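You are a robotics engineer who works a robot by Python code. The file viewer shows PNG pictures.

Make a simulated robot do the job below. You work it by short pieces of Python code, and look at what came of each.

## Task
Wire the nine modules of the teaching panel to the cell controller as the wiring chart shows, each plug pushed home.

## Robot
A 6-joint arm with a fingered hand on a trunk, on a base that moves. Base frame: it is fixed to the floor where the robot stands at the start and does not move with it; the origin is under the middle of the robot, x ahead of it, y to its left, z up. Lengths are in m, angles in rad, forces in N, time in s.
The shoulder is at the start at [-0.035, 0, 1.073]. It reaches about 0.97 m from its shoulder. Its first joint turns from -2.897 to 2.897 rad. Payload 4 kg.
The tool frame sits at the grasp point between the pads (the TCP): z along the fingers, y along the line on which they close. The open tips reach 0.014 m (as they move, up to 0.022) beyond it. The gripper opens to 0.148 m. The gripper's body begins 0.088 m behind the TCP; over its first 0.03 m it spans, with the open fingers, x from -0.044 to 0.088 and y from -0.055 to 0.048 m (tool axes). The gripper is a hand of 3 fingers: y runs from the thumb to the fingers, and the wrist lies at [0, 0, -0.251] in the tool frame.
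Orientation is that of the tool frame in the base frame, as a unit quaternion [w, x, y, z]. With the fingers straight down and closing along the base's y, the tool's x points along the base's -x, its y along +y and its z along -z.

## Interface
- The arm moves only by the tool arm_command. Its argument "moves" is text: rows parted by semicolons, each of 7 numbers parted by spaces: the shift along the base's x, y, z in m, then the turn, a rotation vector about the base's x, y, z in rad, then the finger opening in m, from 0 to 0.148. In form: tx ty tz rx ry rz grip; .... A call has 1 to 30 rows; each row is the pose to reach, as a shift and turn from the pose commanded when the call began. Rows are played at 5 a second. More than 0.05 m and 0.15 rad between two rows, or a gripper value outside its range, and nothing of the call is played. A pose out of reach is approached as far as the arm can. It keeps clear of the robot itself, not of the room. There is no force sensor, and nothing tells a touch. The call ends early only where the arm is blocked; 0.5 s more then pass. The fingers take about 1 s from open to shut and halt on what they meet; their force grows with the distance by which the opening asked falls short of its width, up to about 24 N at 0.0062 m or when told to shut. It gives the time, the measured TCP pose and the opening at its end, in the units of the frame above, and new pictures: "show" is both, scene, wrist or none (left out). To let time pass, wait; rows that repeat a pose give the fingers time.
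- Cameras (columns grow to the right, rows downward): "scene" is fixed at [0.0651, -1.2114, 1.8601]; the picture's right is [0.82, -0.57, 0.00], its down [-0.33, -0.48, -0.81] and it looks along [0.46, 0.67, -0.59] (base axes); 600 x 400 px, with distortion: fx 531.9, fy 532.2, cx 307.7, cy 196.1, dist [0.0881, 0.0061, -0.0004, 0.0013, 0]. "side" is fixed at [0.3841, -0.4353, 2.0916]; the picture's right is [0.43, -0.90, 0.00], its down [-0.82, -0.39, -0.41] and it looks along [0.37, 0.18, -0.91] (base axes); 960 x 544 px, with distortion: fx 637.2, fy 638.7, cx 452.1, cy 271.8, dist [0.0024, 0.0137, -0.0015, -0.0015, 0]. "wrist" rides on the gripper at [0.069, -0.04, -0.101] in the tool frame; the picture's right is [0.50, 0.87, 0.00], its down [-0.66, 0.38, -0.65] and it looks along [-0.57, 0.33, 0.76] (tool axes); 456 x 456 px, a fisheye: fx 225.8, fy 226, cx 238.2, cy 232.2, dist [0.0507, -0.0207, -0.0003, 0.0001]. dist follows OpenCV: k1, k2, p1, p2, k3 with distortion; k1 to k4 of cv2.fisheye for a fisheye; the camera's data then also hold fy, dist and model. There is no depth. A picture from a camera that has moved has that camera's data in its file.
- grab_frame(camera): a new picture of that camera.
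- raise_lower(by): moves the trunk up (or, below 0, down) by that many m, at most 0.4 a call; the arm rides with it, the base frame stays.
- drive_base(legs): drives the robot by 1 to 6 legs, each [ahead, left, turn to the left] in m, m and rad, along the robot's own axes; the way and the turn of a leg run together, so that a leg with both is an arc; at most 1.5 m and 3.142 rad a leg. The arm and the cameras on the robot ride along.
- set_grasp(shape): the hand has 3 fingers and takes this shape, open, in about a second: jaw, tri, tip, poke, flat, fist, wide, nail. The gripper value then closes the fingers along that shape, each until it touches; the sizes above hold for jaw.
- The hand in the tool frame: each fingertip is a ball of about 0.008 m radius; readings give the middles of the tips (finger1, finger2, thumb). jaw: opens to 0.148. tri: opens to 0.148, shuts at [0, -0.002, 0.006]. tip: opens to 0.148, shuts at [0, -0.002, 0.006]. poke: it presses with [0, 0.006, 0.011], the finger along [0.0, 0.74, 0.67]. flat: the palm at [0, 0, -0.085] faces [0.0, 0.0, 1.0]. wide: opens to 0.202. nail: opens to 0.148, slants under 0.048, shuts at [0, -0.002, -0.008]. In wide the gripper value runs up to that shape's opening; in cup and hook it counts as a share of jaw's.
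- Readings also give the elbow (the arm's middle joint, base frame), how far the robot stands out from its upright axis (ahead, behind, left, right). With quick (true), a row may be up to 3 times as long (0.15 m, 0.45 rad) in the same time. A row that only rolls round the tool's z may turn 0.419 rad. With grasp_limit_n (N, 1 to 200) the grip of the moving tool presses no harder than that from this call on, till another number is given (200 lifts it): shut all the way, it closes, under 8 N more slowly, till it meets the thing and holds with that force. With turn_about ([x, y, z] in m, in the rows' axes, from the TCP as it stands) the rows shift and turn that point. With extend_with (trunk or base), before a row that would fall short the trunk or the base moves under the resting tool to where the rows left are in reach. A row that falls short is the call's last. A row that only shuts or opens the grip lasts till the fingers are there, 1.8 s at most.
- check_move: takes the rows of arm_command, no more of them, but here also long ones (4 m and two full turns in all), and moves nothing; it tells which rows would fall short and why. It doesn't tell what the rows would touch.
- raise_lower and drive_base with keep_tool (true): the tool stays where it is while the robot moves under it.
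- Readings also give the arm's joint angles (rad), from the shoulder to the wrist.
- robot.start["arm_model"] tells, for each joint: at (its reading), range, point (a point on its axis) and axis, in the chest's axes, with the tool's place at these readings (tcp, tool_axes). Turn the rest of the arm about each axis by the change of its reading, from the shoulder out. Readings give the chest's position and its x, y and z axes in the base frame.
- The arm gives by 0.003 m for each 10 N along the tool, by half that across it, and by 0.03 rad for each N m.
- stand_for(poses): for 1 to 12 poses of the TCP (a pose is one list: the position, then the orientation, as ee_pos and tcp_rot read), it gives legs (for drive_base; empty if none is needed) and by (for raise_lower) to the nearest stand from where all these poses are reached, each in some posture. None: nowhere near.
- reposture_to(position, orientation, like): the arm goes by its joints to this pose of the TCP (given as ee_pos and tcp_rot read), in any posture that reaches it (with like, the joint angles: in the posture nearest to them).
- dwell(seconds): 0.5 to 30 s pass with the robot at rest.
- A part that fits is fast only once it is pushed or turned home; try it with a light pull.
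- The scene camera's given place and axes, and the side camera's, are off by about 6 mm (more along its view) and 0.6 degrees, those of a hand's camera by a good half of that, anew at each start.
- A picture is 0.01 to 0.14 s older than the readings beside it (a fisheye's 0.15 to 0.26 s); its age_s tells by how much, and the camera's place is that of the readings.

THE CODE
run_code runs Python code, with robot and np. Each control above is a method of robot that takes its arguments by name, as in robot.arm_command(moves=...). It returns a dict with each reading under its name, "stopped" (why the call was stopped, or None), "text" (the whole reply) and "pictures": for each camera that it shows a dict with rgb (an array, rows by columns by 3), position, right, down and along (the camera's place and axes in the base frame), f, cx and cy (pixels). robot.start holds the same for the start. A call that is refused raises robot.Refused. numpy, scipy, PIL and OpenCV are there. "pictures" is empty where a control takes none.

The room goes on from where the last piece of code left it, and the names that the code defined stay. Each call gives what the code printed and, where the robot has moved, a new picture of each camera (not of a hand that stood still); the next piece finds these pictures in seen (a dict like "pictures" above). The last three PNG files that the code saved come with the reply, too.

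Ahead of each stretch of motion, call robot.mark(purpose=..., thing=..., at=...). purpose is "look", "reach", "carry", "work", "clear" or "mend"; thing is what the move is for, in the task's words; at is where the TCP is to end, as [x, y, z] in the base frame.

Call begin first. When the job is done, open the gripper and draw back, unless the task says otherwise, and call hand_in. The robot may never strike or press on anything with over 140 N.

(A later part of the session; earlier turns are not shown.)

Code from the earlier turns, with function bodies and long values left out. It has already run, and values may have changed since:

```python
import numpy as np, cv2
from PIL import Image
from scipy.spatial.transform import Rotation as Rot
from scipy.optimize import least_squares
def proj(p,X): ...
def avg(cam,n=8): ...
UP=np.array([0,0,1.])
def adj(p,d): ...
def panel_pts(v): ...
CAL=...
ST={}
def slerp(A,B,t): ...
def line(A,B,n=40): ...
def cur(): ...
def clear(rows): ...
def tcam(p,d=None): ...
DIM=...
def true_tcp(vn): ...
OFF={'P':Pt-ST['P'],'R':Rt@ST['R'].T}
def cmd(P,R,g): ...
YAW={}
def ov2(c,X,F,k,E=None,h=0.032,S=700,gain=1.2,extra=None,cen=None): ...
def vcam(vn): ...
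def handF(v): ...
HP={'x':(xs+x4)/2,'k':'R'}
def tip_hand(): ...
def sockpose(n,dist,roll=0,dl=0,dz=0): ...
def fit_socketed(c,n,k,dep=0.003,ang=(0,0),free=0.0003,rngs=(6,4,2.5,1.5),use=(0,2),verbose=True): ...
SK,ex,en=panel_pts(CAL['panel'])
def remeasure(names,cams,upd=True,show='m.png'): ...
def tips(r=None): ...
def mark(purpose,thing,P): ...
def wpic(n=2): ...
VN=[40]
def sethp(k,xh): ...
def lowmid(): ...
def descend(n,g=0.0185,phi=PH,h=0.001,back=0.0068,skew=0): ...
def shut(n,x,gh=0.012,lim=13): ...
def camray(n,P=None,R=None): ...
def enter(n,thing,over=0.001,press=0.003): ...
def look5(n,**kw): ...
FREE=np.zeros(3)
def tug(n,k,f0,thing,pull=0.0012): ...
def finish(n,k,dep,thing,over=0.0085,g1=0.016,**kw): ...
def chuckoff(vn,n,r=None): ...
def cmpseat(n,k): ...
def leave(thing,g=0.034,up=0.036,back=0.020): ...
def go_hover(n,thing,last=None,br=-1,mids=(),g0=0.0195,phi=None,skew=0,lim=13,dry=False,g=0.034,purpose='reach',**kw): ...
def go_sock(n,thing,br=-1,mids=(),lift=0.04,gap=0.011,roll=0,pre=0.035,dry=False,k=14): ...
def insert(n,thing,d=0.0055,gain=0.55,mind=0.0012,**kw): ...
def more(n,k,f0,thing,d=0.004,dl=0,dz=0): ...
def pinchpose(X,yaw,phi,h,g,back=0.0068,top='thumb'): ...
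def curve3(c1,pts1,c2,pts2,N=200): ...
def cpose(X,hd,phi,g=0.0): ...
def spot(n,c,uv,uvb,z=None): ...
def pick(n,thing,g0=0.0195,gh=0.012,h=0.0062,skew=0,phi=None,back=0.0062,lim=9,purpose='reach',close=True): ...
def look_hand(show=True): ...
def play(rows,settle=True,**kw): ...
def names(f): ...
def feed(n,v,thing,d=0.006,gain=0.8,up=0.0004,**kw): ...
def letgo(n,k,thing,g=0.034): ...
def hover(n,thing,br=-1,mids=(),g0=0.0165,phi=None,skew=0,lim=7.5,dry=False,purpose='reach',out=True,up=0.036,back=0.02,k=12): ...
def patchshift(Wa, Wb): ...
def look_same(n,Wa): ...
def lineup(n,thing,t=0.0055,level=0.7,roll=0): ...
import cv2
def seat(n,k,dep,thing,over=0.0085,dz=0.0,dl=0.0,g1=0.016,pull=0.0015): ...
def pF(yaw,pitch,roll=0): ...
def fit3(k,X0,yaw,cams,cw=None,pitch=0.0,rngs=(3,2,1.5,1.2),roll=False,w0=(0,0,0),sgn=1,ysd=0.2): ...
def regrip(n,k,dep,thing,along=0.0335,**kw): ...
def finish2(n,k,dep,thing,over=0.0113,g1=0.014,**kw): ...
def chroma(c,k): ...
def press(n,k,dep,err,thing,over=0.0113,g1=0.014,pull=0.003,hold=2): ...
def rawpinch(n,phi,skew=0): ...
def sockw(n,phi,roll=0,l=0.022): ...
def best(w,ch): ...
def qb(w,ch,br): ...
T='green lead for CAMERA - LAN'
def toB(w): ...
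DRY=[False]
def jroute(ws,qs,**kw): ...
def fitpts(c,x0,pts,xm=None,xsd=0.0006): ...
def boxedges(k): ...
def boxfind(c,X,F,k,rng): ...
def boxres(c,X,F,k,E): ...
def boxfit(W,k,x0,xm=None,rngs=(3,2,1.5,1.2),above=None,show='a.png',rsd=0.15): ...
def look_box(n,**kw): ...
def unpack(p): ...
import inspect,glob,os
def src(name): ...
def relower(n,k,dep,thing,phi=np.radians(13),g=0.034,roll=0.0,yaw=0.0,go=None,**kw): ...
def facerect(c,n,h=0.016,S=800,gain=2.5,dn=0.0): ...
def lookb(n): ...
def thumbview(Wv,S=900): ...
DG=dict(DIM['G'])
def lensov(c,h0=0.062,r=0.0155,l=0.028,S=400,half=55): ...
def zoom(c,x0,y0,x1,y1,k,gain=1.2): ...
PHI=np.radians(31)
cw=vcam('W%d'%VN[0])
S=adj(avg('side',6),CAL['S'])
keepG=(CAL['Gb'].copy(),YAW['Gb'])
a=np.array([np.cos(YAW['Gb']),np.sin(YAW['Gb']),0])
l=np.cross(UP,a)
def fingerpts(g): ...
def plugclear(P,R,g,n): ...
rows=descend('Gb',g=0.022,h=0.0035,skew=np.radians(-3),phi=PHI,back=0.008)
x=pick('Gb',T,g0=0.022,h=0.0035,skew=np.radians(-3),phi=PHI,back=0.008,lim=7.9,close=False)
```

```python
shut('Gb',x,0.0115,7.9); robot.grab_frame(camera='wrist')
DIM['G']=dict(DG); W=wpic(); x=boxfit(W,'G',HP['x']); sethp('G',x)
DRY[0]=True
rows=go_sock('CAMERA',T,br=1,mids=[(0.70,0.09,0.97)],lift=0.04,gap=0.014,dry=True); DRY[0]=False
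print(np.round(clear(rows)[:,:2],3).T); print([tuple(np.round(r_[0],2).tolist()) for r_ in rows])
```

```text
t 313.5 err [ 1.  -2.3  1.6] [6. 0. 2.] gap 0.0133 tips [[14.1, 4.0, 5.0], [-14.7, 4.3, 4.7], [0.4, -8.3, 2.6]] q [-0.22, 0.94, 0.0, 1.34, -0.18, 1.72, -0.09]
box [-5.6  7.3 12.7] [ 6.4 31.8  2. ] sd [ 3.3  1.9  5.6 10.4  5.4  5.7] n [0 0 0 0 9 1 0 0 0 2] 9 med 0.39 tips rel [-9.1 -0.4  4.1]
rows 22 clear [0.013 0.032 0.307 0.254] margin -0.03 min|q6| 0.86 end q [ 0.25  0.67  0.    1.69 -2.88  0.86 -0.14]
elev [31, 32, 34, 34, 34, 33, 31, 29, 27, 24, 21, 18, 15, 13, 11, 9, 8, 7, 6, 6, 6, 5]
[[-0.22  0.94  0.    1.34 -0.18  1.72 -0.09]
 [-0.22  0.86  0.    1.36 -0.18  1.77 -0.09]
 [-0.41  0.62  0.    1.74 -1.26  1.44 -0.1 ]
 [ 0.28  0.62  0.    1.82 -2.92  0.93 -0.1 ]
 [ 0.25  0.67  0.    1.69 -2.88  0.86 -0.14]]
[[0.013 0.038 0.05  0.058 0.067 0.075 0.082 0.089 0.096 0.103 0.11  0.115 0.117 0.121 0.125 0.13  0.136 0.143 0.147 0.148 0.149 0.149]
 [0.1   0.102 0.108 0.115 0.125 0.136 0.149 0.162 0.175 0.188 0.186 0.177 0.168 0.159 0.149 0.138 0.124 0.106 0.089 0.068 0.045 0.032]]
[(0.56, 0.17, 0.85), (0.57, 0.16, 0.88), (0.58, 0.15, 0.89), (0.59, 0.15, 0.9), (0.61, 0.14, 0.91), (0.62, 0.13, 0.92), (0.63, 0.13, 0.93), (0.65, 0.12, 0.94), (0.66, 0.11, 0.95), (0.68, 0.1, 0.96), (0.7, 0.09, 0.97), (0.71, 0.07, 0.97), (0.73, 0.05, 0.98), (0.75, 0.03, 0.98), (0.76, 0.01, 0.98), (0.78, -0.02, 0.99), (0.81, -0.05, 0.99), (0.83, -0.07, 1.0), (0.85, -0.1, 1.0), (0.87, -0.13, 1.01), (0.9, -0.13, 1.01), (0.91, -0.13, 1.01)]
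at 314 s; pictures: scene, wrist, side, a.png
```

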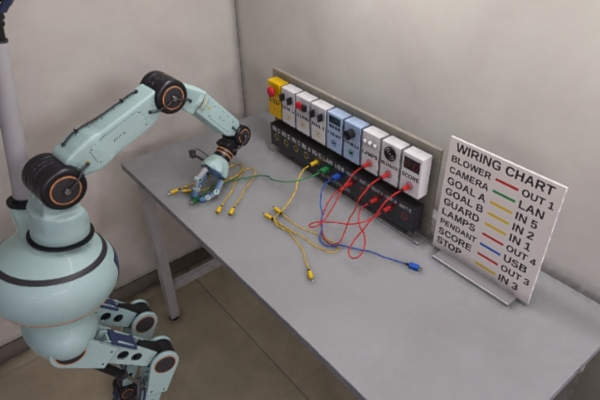

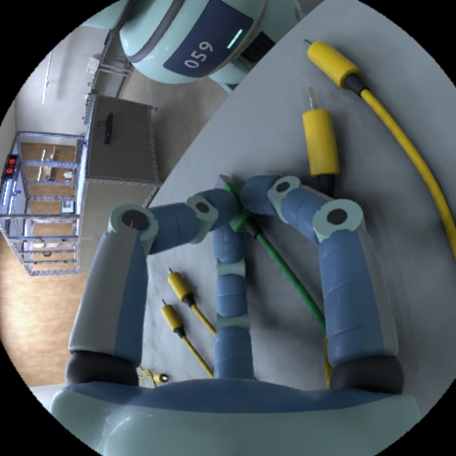

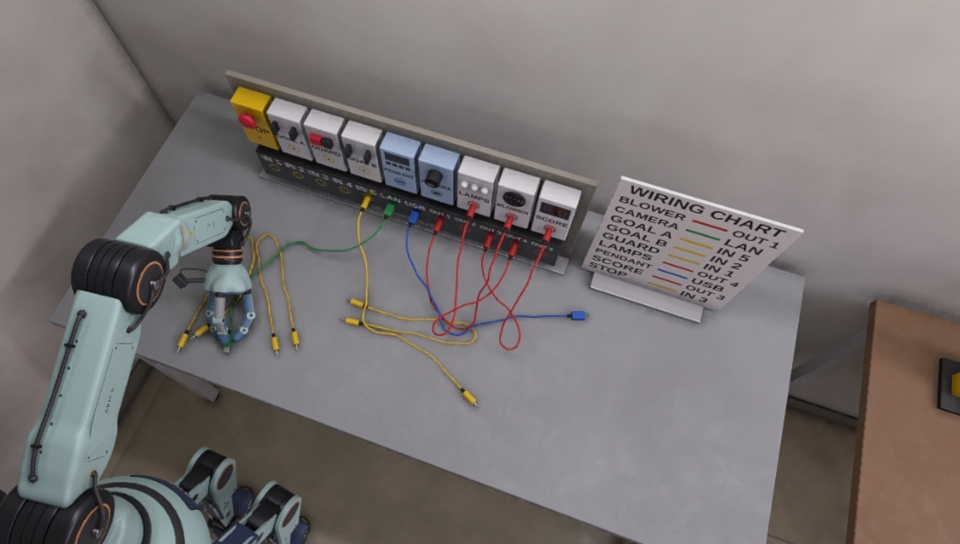

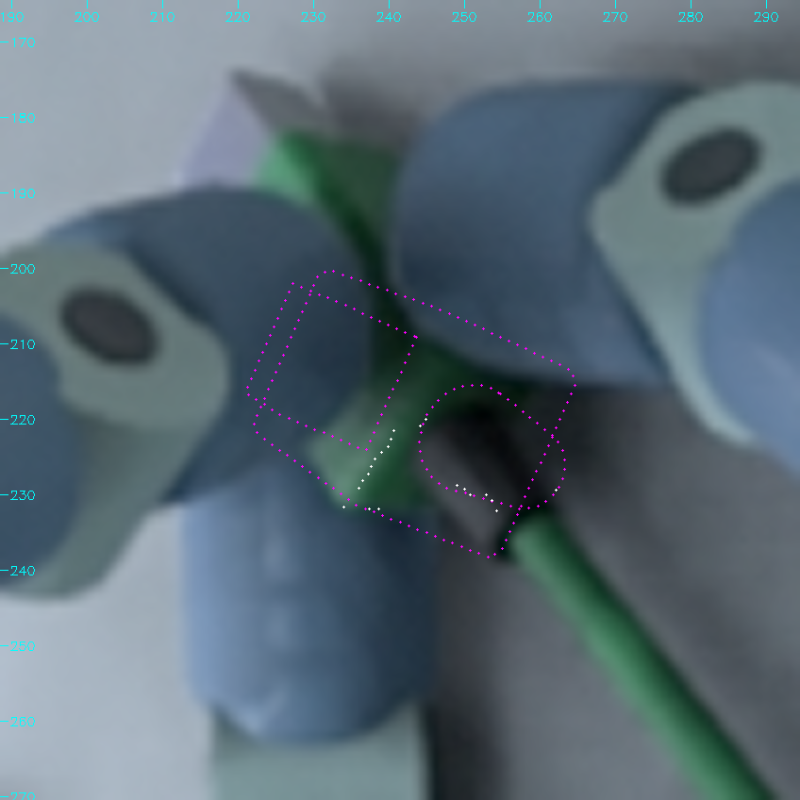

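```python
ct=tcam(W); x0=np.r_[np.array([-1.1,4.3,14.7])*1e-3+ct['right']*(-0.0017)+ct['down']*(-0.001),np.radians([29.9,4.9,0.7])]
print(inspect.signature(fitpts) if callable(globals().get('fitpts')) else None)
x=boxfit(W,'G',x0,rngs=(2,1.5,1.2,1.2),above=0.0036,rsd=0.05); sethp('G',x)
```

```text
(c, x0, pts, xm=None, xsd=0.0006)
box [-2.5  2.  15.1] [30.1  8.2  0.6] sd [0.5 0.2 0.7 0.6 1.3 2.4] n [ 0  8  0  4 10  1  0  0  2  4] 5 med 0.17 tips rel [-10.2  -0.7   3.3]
at 314 s; pictures: a.png
```

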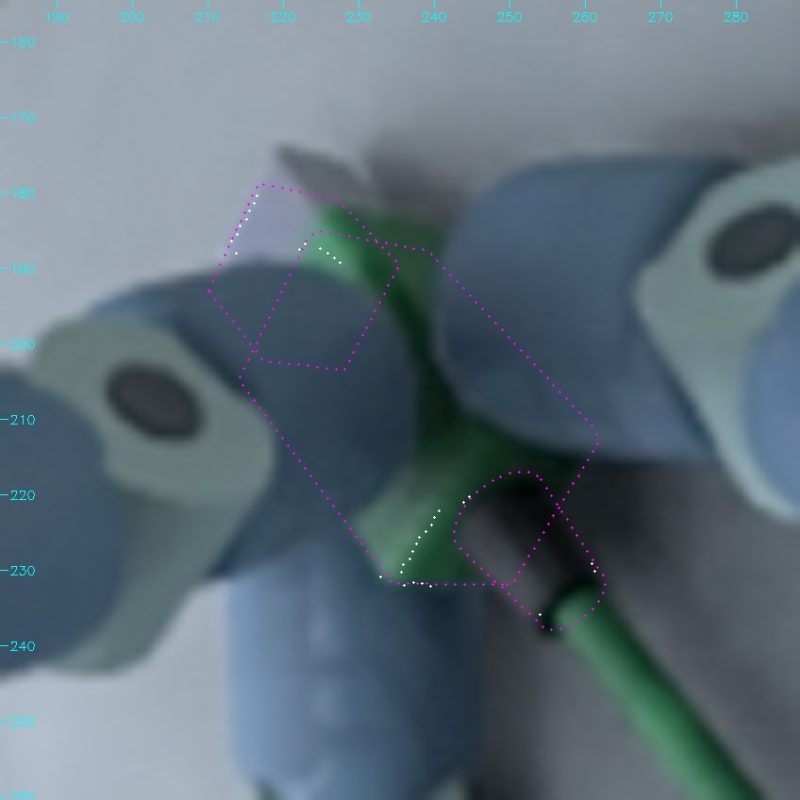

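```python
code='''
def cornerfit(W,k,x0,pts,above=0.0036,rsd=0.05,show='a.png'):
    # pts: name -> pixel; names t/s/r (tip, shoulder, rear) + T/B + L/R, or 'boot'
    c=tcam(W); D=DIM[k]; m=lowmid(); M=[]; U=[]
    for nm,uv in pts.items():
        if nm=='boot': M.append([-D['L']/2-D['bl'],0,0])
        else:
            w,h=(D['pw'],D['ph']) if nm[0]=='t' else (D['Wd'],D['H'])
            M.append([{'t':D['L']/2+D['pl'],'s':D['L']/2,'r':-D['L']/2}[nm[0]],w/2*(1 if nm[2]=='L' else -1),h/2*(1 if nm[1]=='T' else -1)])
        U.append(uv)
    M=np.array(M); U=np.array(U,float)
    def f(v):
        F=handF(v[3:]); d=F.T@(m-v[:3]); return np.r_[(proj(c,v[:3]+M@F.T)-U).ravel()/0.8,(d[1]+0.0005)/0.0005,v[5]/rsd,(d[2]-above)/0.0015]
    s=least_squares(f,x0,x_scale=[1e-3]*3+[.03]*3); x=s.x; F=handF(x[3:])
    print('corners',np.round(x[:3]*1e3,1),np.round(np.degrees(x[3:]),1),'res',np.round(s.fun[:-3]*0.8,1),'tips rel',np.round(F.T@(m-x[:3])*1e3,1))
    if show: Image.fromarray(ov2(c,x[:3],F,k,np.zeros((0,3)),S=800,h=0.032,gain=1.4)).save(show)
    return x
def zoom(c,x0,y0,x1,y1,k,gain=1.2):
    im=np.clip(np.asarray(c['rgb'],np.float32)*gain,0,255).astype(np.uint8)[y0:y1,x0:x1]; im=cv2.resize(im,None,fx=k,fy=k,interpolation=cv2.INTER_CUBIC)
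    for x in range((x0//10+1)*10,x1,10): cv2.putText(im,str(x),(int((x-x0+0.5)*k)-10,12),0,0.35,(0,255,255)); cv2.line(im,(int((x-x0+0.5)*k),14),(int((x-x0+0.5)*k),20),(0,255,255))
    for y in range((y0//10+1)*10,y1,10): cv2.putText(im,str(y),(0,int((y-y0+0.5)*k)+4),0,0.35,(0,255,255)); cv2.line(im,(24,int((y-y0+0.5)*k)),(30,int((y-y0+0.5)*k)),(0,255,255))
    return im
'''
open('lib38.py','w').write(code); exec(code)
x=cornerfit(W,'G',x0,{'tTR':(219.2,173.8),'tBR':(230,177.5),'sTR':(225.5,181.5),'rTL':(234,231.8),'boot':(258.5,235.5)}); sethp('G',x)
DRY[0]=True
for mids in ([(0.70,0.09,0.97)],):
    rows=go_sock('CAMERA',T,br=1,mids=mids,lift=0.04,gap=0.014,dry=True)
    rows=go_sock('CAMERA',T,br=-1,mids=mids,lift=0.04,gap=0.014,dry=True)
DRY[0]=False
```

```text
corners [-1.2  2.1 15.4] [31.1  2.7  0.9] res [ 0.1  0.8 -0.2 -0.8  0.3  0.  -0.   0.2 -0.3 -0.1] tips rel [-10.1  -0.4   3.7]
rows 30 clear [0.014 0.03  0.269 0.348] margin 0.26 min|q6| 0.47 end q [0.47 0.61 0.   1.44 1.69 0.47 1.21]
elev [31, 34, 38, 42, 46, 50, 53, 55, 57, 58, 59, 59, 58, 56, 55, 53, 51, 49, 47, 45, 43, 42, 40, 38, 36, 35, 33, 32, 31, 31]
[[-0.22  0.94  0.    1.34 -0.18  1.72 -0.09]
 [-0.22  0.86  0.    1.36 -0.18  1.77 -0.09]
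 [ 0.29  0.5   0.    1.5   0.59  1.28  0.37]
 [ 0.5   0.55  0.    1.57  1.78  0.51  1.08]
 [ 0.47  0.61  0.    1.44  1.69  0.47  1.21]]
crossing at row 19 q6 0.029 -> -0.084 q5,q7 [-1.09 -1.61]
rows 26 clear [0.014 0.03  0.269 0.346] margin 0.26 min|q6| 0.00 end q [ 0.47  0.61  0.    1.44 -1.46 -0.47 -1.93]
elev [31, 35, 41, 46, 51, 55, 59, 62, 64, 64, 64, 63, 61, 58, 56, 53, 50, 47, 45, 42, 40, 37, 35, 32, 31, 31]
[[-0.22  0.94  0.    1.34 -0.18  1.72 -0.09]
 [-0.22  0.86  0.    1.36 -0.18  1.77 -0.09]
 [-0.17  0.31  0.    1.79 -0.64  0.88 -0.86]
 [ 0.5   0.55  0.    1.57 -1.36 -0.51 -2.06]
 [ 0.47  0.61  0.    1.44 -1.46 -0.47 -1.93]]
at 314 s; pictures: a.png
```

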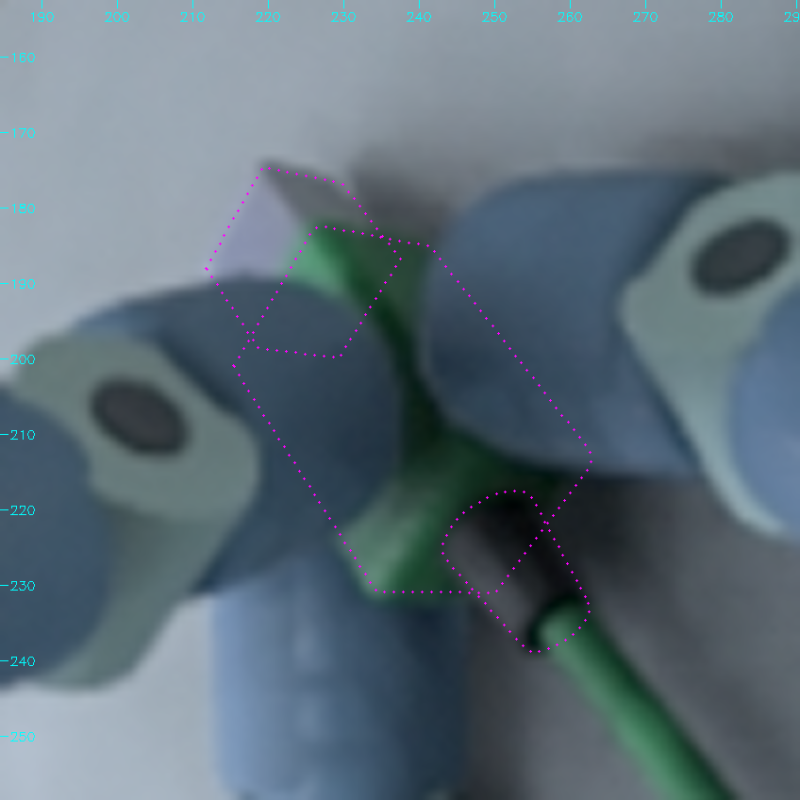

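```python
go_sock('CAMERA',T,br=1,mids=[(0.70,0.09,0.97)],lift=0.04,gap=0.015)
W=wpic(); Image.fromarray(ov2(tcam(W),HP['x'][:3],handF(HP['x'][3:]),'G',np.zeros((0,3)),S=800,h=0.036,gain=1.3)).save('a.png')
```

```text
rows 30 clear [0.014 0.031 0.27  0.348] margin 0.26 min|q6| 0.47 end q [0.47 0.61 0.   1.44 1.69 0.47 1.21]
elev [31, 34, 38, 42, 46, 50, 53, 55, 57, 58, 59, 59, 58, 56, 55, 53, 51, 49, 47, 45, 43, 42, 40, 38, 36, 35, 33, 32, 31, 31]
t 320.3 err [ 0.1 -0.2  0.5] [5. 1. 1.] gap 0.0115 tips [[12.3, 7.0, 6.3], [-13.4, 7.6, 5.5], [-0.6, -15.0, 6.0]] q [0.47, 0.61, 0.0, 1.44, 1.68, 0.48, 1.22]
t 320.8 err [ 0.2 -0.2  0.2] [3. 2. 1.] gap 0.0115 tips [[12.3, 7.0, 6.3], [-13.4, 7.6, 5.5], [-0.6, -15.0, 6.0]] q [0.47, 0.61, 0.0, 1.44, 1.68, 0.48, 1.22]
at 321 s; pictures: scene, wrist, side, a.png
```

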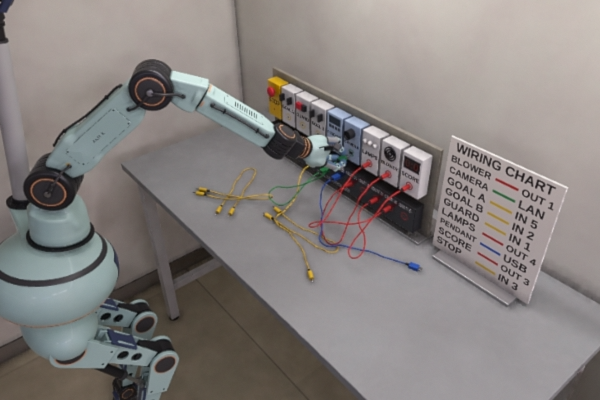

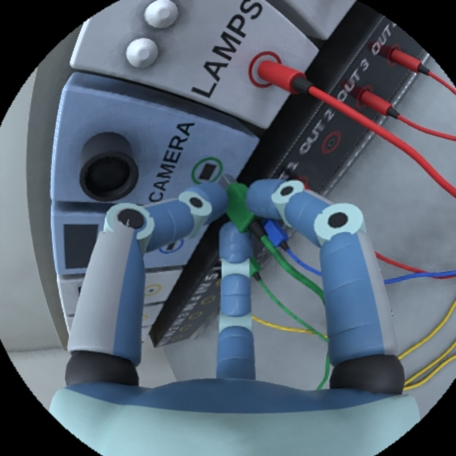

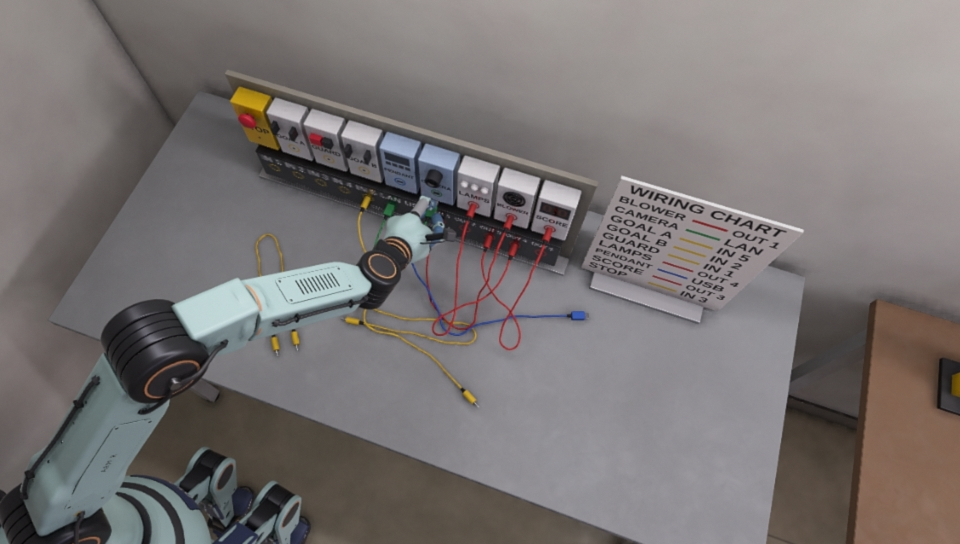

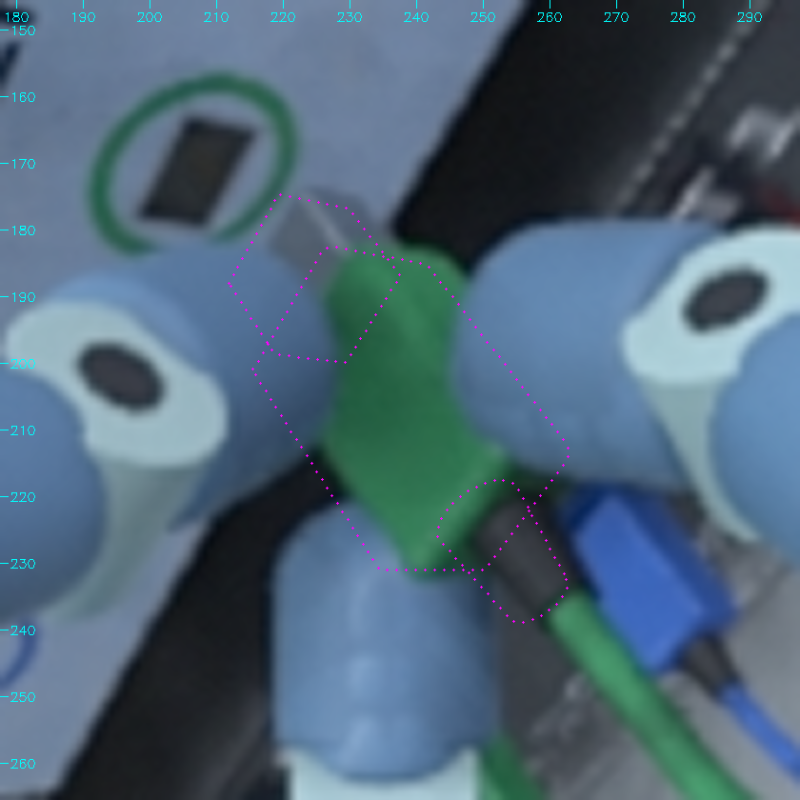

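```python
x=cornerfit(W,'G',HP['x'],{'tTR':(223,174.5),'sTR':(231,182.5),'rTL':(240.5,231.8),'boot':(263,236)},show=None); sethp('G',x)
mark('carry',T,ST['P']); play([(ST['P'],ST['R'],0.008)],grasp_limit_n=7.9); robot.grab_frame(camera='wrist')
W=wpic(); Image.fromarray(ov2(tcam(W),HP['x'][:3],handF(HP['x'][3:]),'G',np.zeros((0,3)),S=800,h=0.036,gain=1.3)).save('a.png')
```

```text
corners [-1.2  5.4 17.5] [33.8  0.8  0.1] res [ 0.4  0.  -0.4 -0.3 -0.8  0.6  0.6 -0.2] tips rel [-10.7  -0.5   4.9]
t 321.3 err [ 0.2 -0.3  0.2] [3. 2. 1.] gap 0.0113 tips [[14.1, 5.0, 5.5], [-14.0, 4.1, 5.5], [-0.3, -8.5, 3.3]] q [0.47, 0.61, 0.0, 1.44, 1.68, 0.48, 1.22]
at 321 s; pictures: scene, wrist, side, a.png
```

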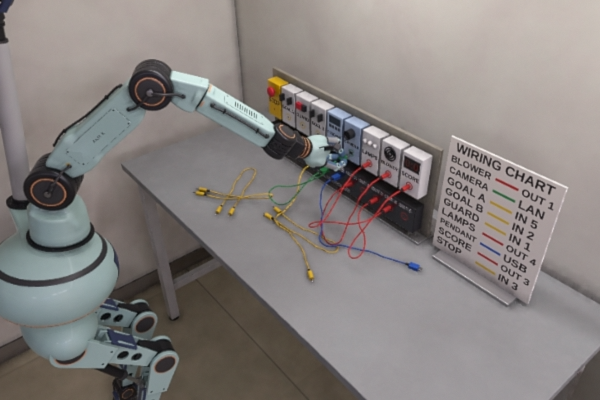

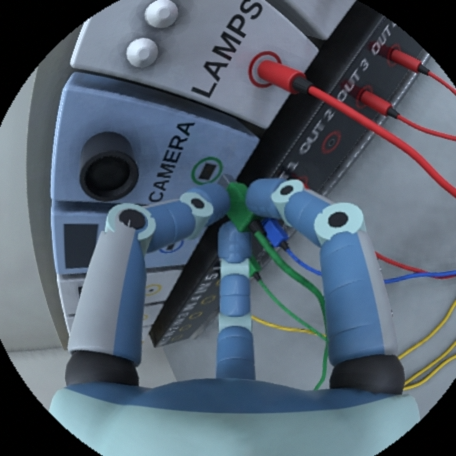

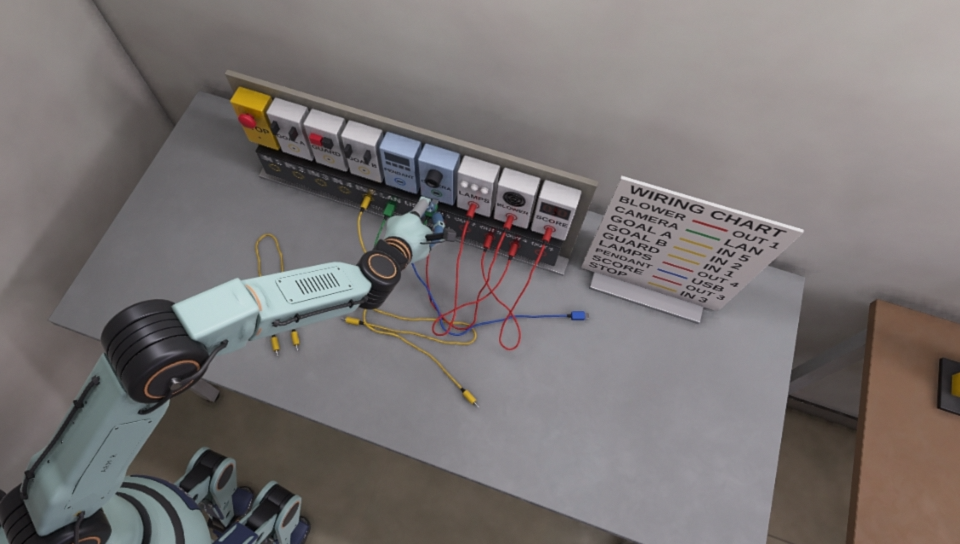

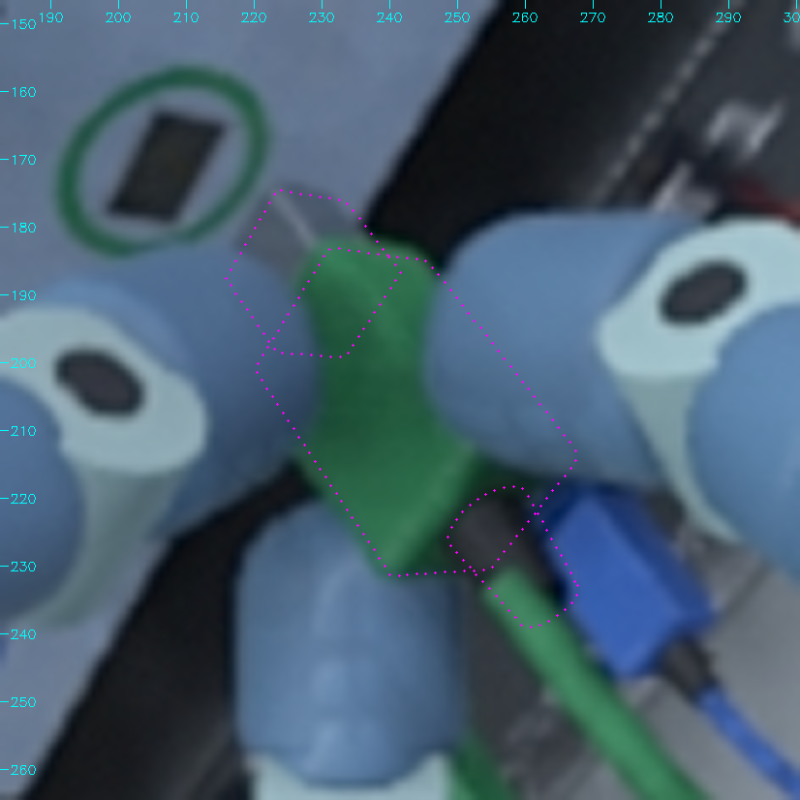

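```python
import time
time.sleep(0.4); r_=robot.grab_frame(camera='wrist'); print({k:r_[k] for k in r_ if k in ('time','finger_gap','fingertips')})
W=wpic(); Image.fromarray(ov2(tcam(W),HP['x'][:3],handF(HP['x'][3:]),'G',np.zeros((0,3)),S=800,h=0.036,gain=1.3)).save('a.png')
```

```text
{}
at 321 s; pictures: a.png
```

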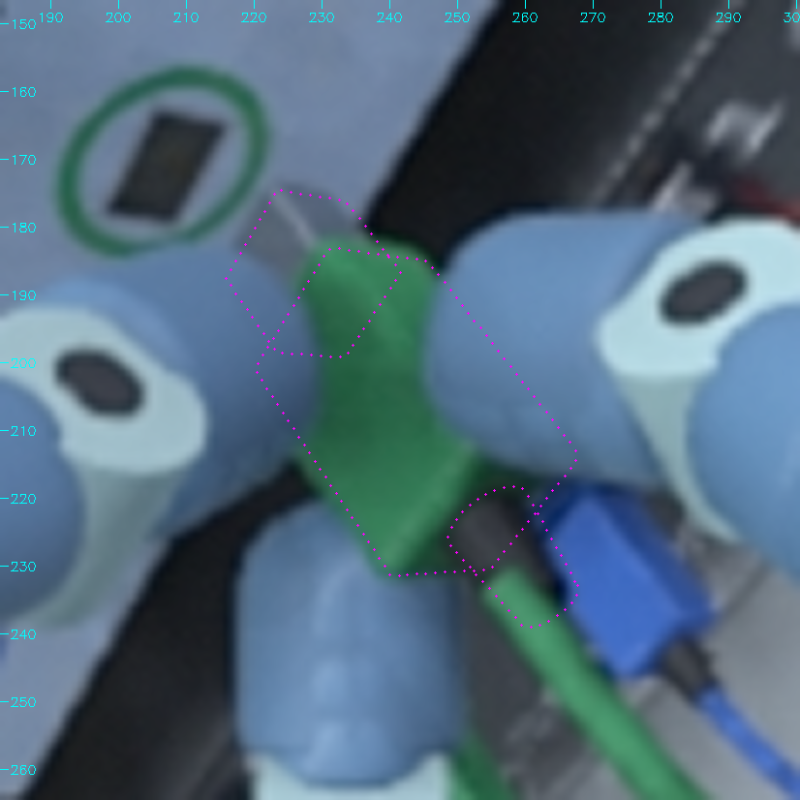

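```python
r_=robot.dwell(seconds=0.5); ST['r']=r_; print(r_['time'],r_['finger_gap'],tips(r_)); robot.grab_frame(camera='wrist')
W=wpic(); Image.fromarray(ov2(tcam(W),HP['x'][:3],handF(HP['x'][3:]),'G',np.zeros((0,3)),S=800,h=0.036,gain=1.3)).save('a.png')
```

```text
321.9 0.0106 [[14.1, 3.8, 5.4], [-14.0, 4.1, 5.5], [0.2, -7.2, 2.9]]
at 322 s; pictures: scene, wrist, side, a.png
```

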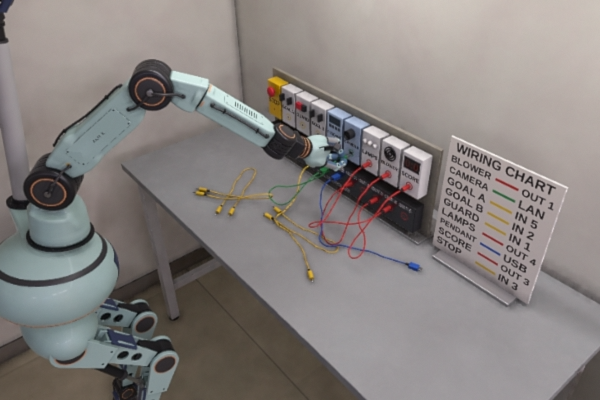

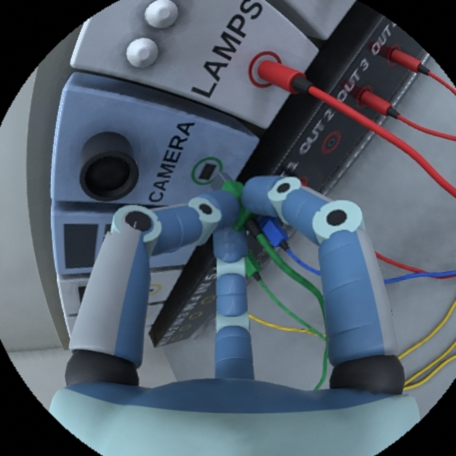

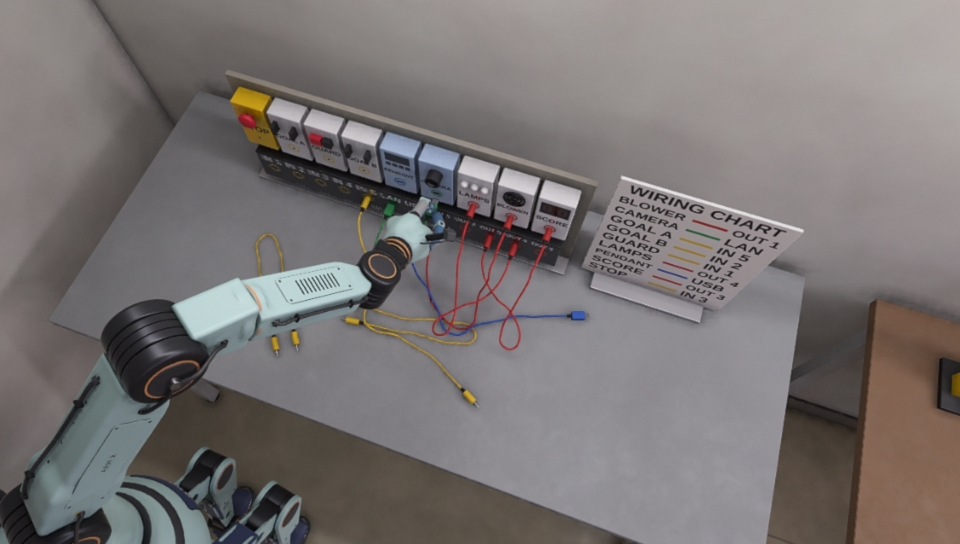

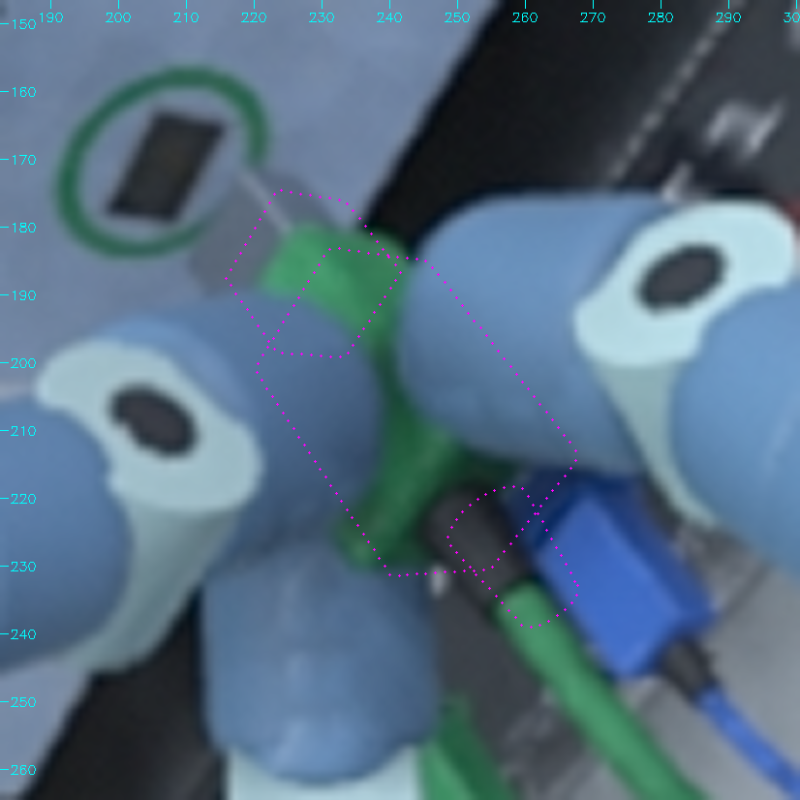

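```python
x=cornerfit(W,'G',HP['x'],{'tTR':(217.3,171),'tTL':(209.8,184.3),'sTR':(225.3,180),'rTL':(235.8,229.8),'boot':(259.3,235)},show='b.png'); sethp('G',x)
e=look_box('CAMERA',rngs=(1.5,1.2,1.2),above=0.004,rsd=0.05)
def lensclear(P,R,g=0.014):
    f=P+fingerpts(g)[2]@R.T-SK['CAMERA']; dn=-(f@en)-0.022; dr=np.hypot(f@ex,f[:,2]-0.068)-0.015
    return (np.hypot(np.maximum(dn,0),np.maximum(dr,0))-0.0085).min()
for dep in (0,0.003,0.005):
    P_,R_=sockpose('CAMERA',-dep,0); print(dep,'lens clearance closed %.1f open %.1f'%(lensclear(P_,R_)*1e3,lensclear(P_,R_,0.022)*1e3))
```

```text
corners [-0.4  1.5 16.1] [37.  -0.7  0. ] res [ 0.3  0.1 -0.  -0.  -0.1 -0.6 -0.5  1.1  0.3 -0.6] tips rel [-10.   -0.5   4.5]
true-cmd mm [-1.6 -1.2 -0. ] mrad [2.  2.3 0.3]
box [-0.2  1.1 15.2] [38.5 -2.5  0.6] sd [0.4 0.3 0.6 1.2 0.8 1.4] n [ 2  0  0  4 12  5  2  3  0  5] 10 med 0.30 tips rel [-9.4 -0.7  3.8]
tip: gap 16.38 right 5.69 up 2.08 mm | axis right 5.0 up 7.1 roll -0.5 deg
0 lens clearance closed 5.1 open 0.3
0.003 lens clearance closed 2.1 open -2.6
0.005 lens clearance closed 0.2 open -4.4
at 322 s; pictures: b.png, a.png
```

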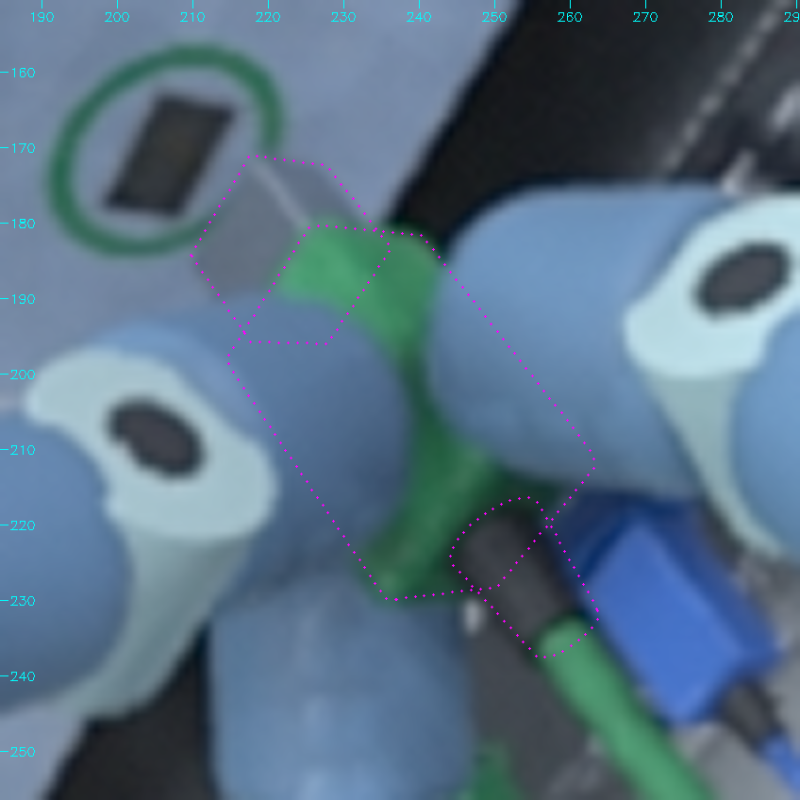

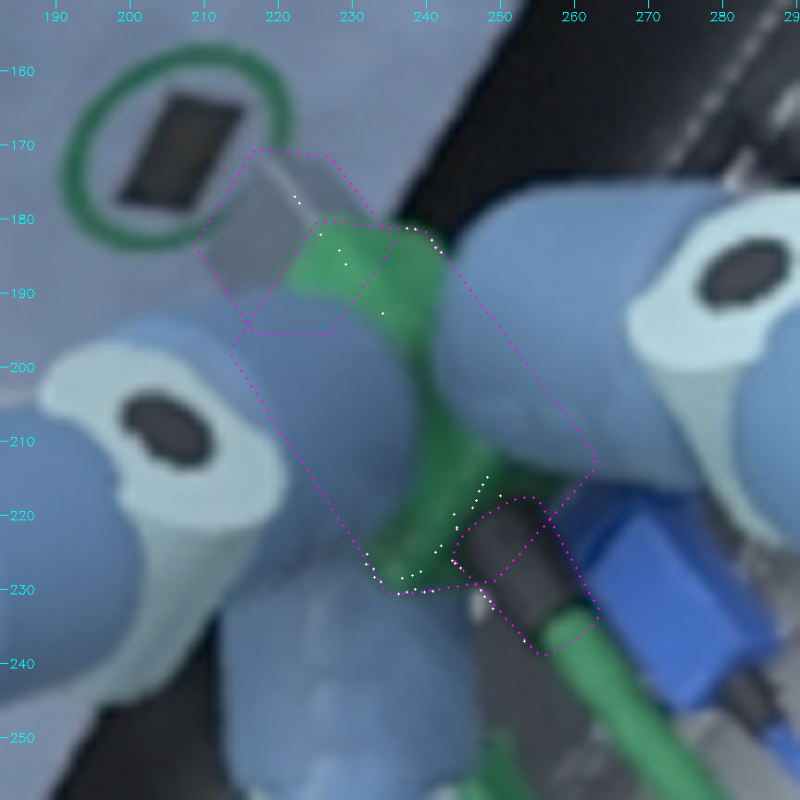

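```python
x=np.r_[0.5*(HP['x'][:3]+np.array([-0.4,1.5,16.1])*1e-3),np.radians([37.5,-1.5,0.3])]; sethp('G',x)
cw=vcam('W%d'%VN[0])
Image.fromarray(np.hstack([lensov(cw,0.068,0.015,0.022,S=600,half=45),lensov(cw,0.068,0.015,0.020,S=600,half=45)])).save('a.png')
```

```text
at 322 s; pictures: a.png
```

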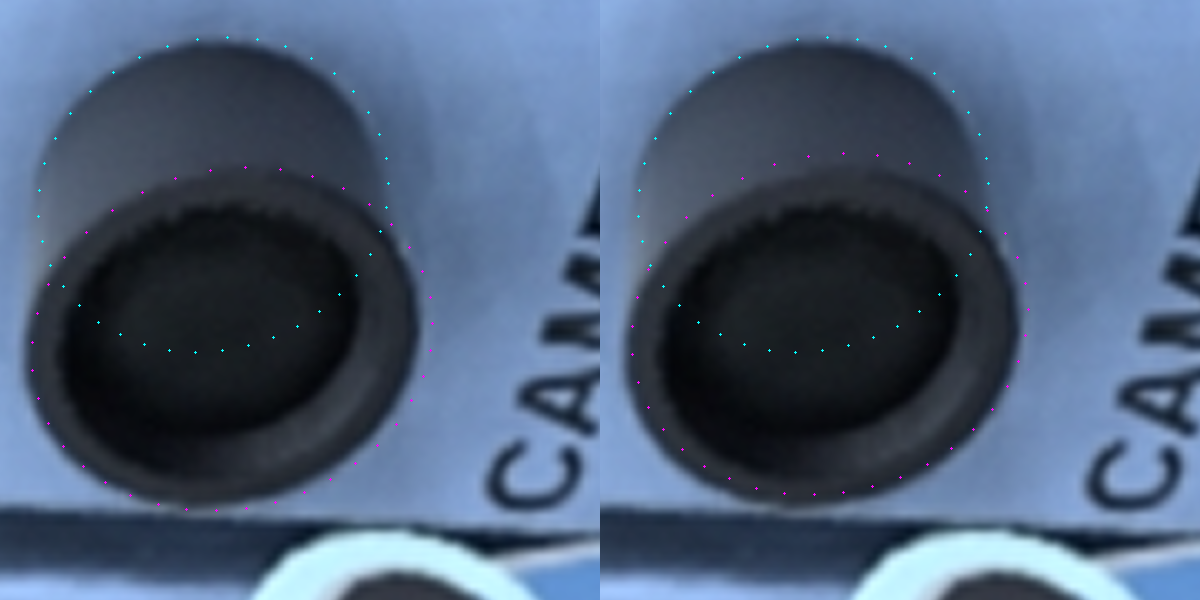

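```python
code='''
def approach2(n,thing,t=0.006,roll=0,tipup=0.0,level=1.0):
    SK,ex,en=panel_pts(CAL['panel']); P,R=sockpose(n,0,roll); R=Rot.from_rotvec(ex*np.radians(tipup)).as_matrix()@R; R=slerp(OFF['R']@ST['R'],R,level); tp,F=tip_hand(); P=SK[n]-R@tp
    u=camray(n,P,R); B=cmd(P-u*t,R,ST['g']); HP['y0']=HP['x'][4]; mark('carry',thing,B[0]); play(line(cur(),B,3)[1:]); robot.grab_frame(camera='wrist')
def fingerpts(g):
    s=(g-0.014)/0.008; out=[]
    for ang in (30,150,270):
        d=np.array([np.cos(np.radians(ang)),np.sin(np.radians(ang)),0])
        J=[d*(0.008+g/2)+[0,0,0.006],d*(0.0215+0.0075*s)+[0,0,-0.0145],d*(0.045+0.0046*s)+[0,0,-0.039],d*0.038+[0,0,-0.088]]
        out.append(np.vstack([np.linspace(p,q,8) for p,q in zip(J[:-1],J[1:])]))
    return out
def lensclear(P,R,g=0.014):
    f=P+fingerpts(g)[2]@R.T-SK['CAMERA']; dn=-(f@en)-0.022; dr=np.hypot(f@ex,f[:,2]-0.0687)-0.0147
    return (np.hypot(np.maximum(dn,0),np.maximum(dr,0))-0.0085).min()
'''
open('lib39.py','w').write(code); exec(code)
print((Rot.from_rotvec(ex*0.05).as_matrix()@en))
Wa=wpic(); approach2('CAMERA',T,t=0.0055,tipup=3.0); s,e=look_same('CAMERA',Wa)
Pt,Rt=true_tcp('W%d'%VN[0]); print('lens %.1f'%(lensclear(Pt,Rt)*1e3),'elev',np.degrees(-np.arcsin(Rt[2,2])))
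Image.fromarray(facerect(vcam('W%d'%VN[0]),'CAMERA',S=600,gain=1.6)).save('b.png')
```

```text
[0.9938 0.0994 0.05  ]
t 322.7 err [-0.3 -1.1 -0.8] [ 0.  1. -0.] gap 0.0102 tips [[14.1, 3.8, 5.4], [-14.0, 4.1, 5.5], [0.2, -7.2, 2.9]] q [0.48, 0.66, 0.0, 1.31, 1.39, 0.54, 1.48]
true-cmd mm [-1.8 -1.7 -1.2] mrad [-1.4  0.9 -1.2]
plug shift px (np.float64(-0.2), np.float64(-0.2), 0.576)
tip: gap 3.69 right 2.95 up 2.32 mm | axis right 0.1 up 3.1 roll -0.2 deg
along ray 5.1 across [-0.4 -0.7 -0.9]
lens 12.5 elev 34.44820632836831
at 323 s; pictures: scene, wrist, side, a.png, b.png
```

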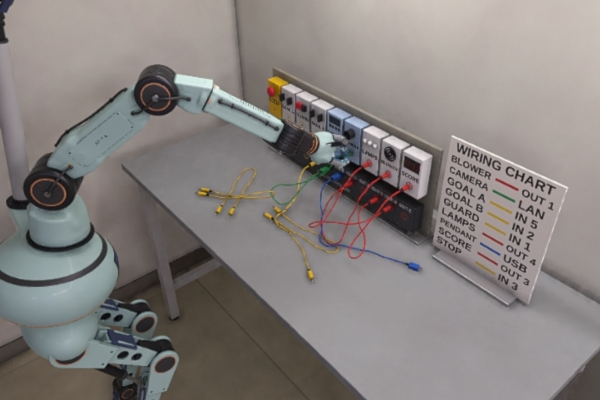

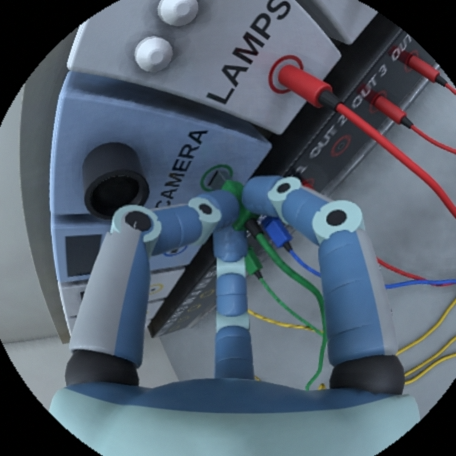

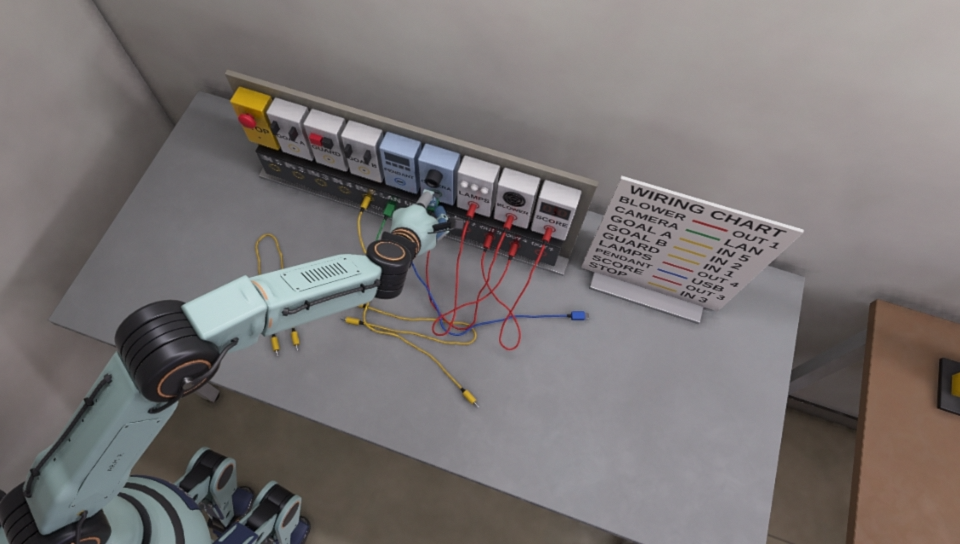

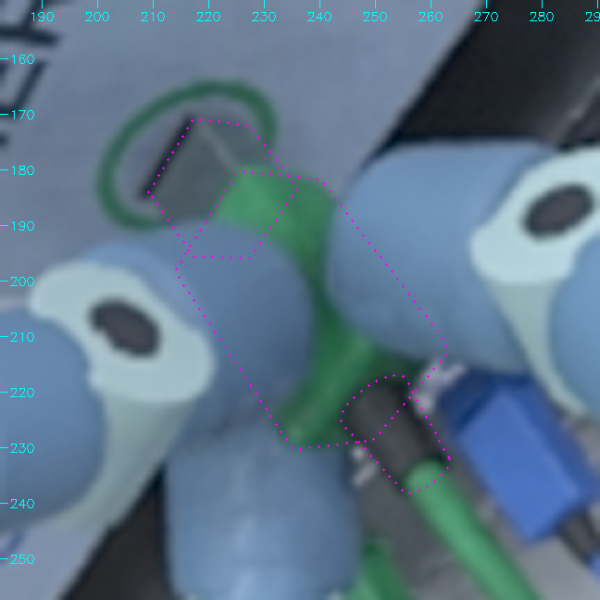

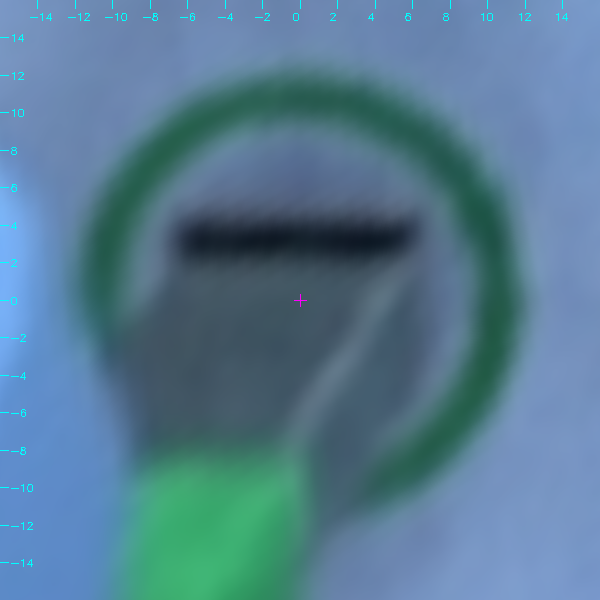

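```python
enter('CAMERA',T,over=0.0004,press=0.004)
def lookb(n,**kw):
    e=look_box(n,show='b.png',**kw); print('load %.1f'%((FREE-OFF['P'])@en*1e3)); c=vcam('W%d'%VN[0])
    X,F,E,v=fit_socketed(c,n,HP['k'],dep=max(-e[0],0),rngs=(3,2,1.5)); Image.fromarray(facerect(c,n,S=600,gain=1.6)).save('a.png'); return e,v
e,v=lookb('CAMERA',rngs=(2,1.5,1.2),above=0.004,rsd=0.05)
Pt,Rt=true_tcp('W%d'%VN[0]); print('lens %.1f'%(lensclear(Pt,Rt)*1e3))
```

```text
along ray 5.1 across [-0.4 -0.7 -0.9]
t 323.8 err [-0.4 -0.8  2.2] [-3. -2. -0.] gap 0.0102 tips [[14.4, 4.9, 6.4], [-14.0, 4.1, 5.5], [0.2, -7.2, 2.9]] q [0.46, 0.67, 0.0, 1.29, 1.38, 0.52, 1.5]
true-cmd mm [-2.8 -2.   0.5] mrad [-2.9 -0.8 -1.1]
box [-0.3  2.4 15.6] [32.7 -0.9  0.6] sd [0.5 0.5 0.6 2.4 1.7 1.7] n [0 0 1 8 3 5 0 0 0 7] 32 med 0.15 tips rel [-9.2 -0.6  3.5]
tip: gap -2.54 right -0.03 up -1.29 mm | axis right -0.4 up -1.7 roll -0.2 deg
load 1.1
CAMERA depth 2.14 (sd 1.29) shoulder gap 8.78 | axis right -1.2 up -1.1 | off 0.01 -0.01 | n 32 med 0.14
lens 5.9
at 324 s; pictures: scene, wrist, side, b.png, a.png
```

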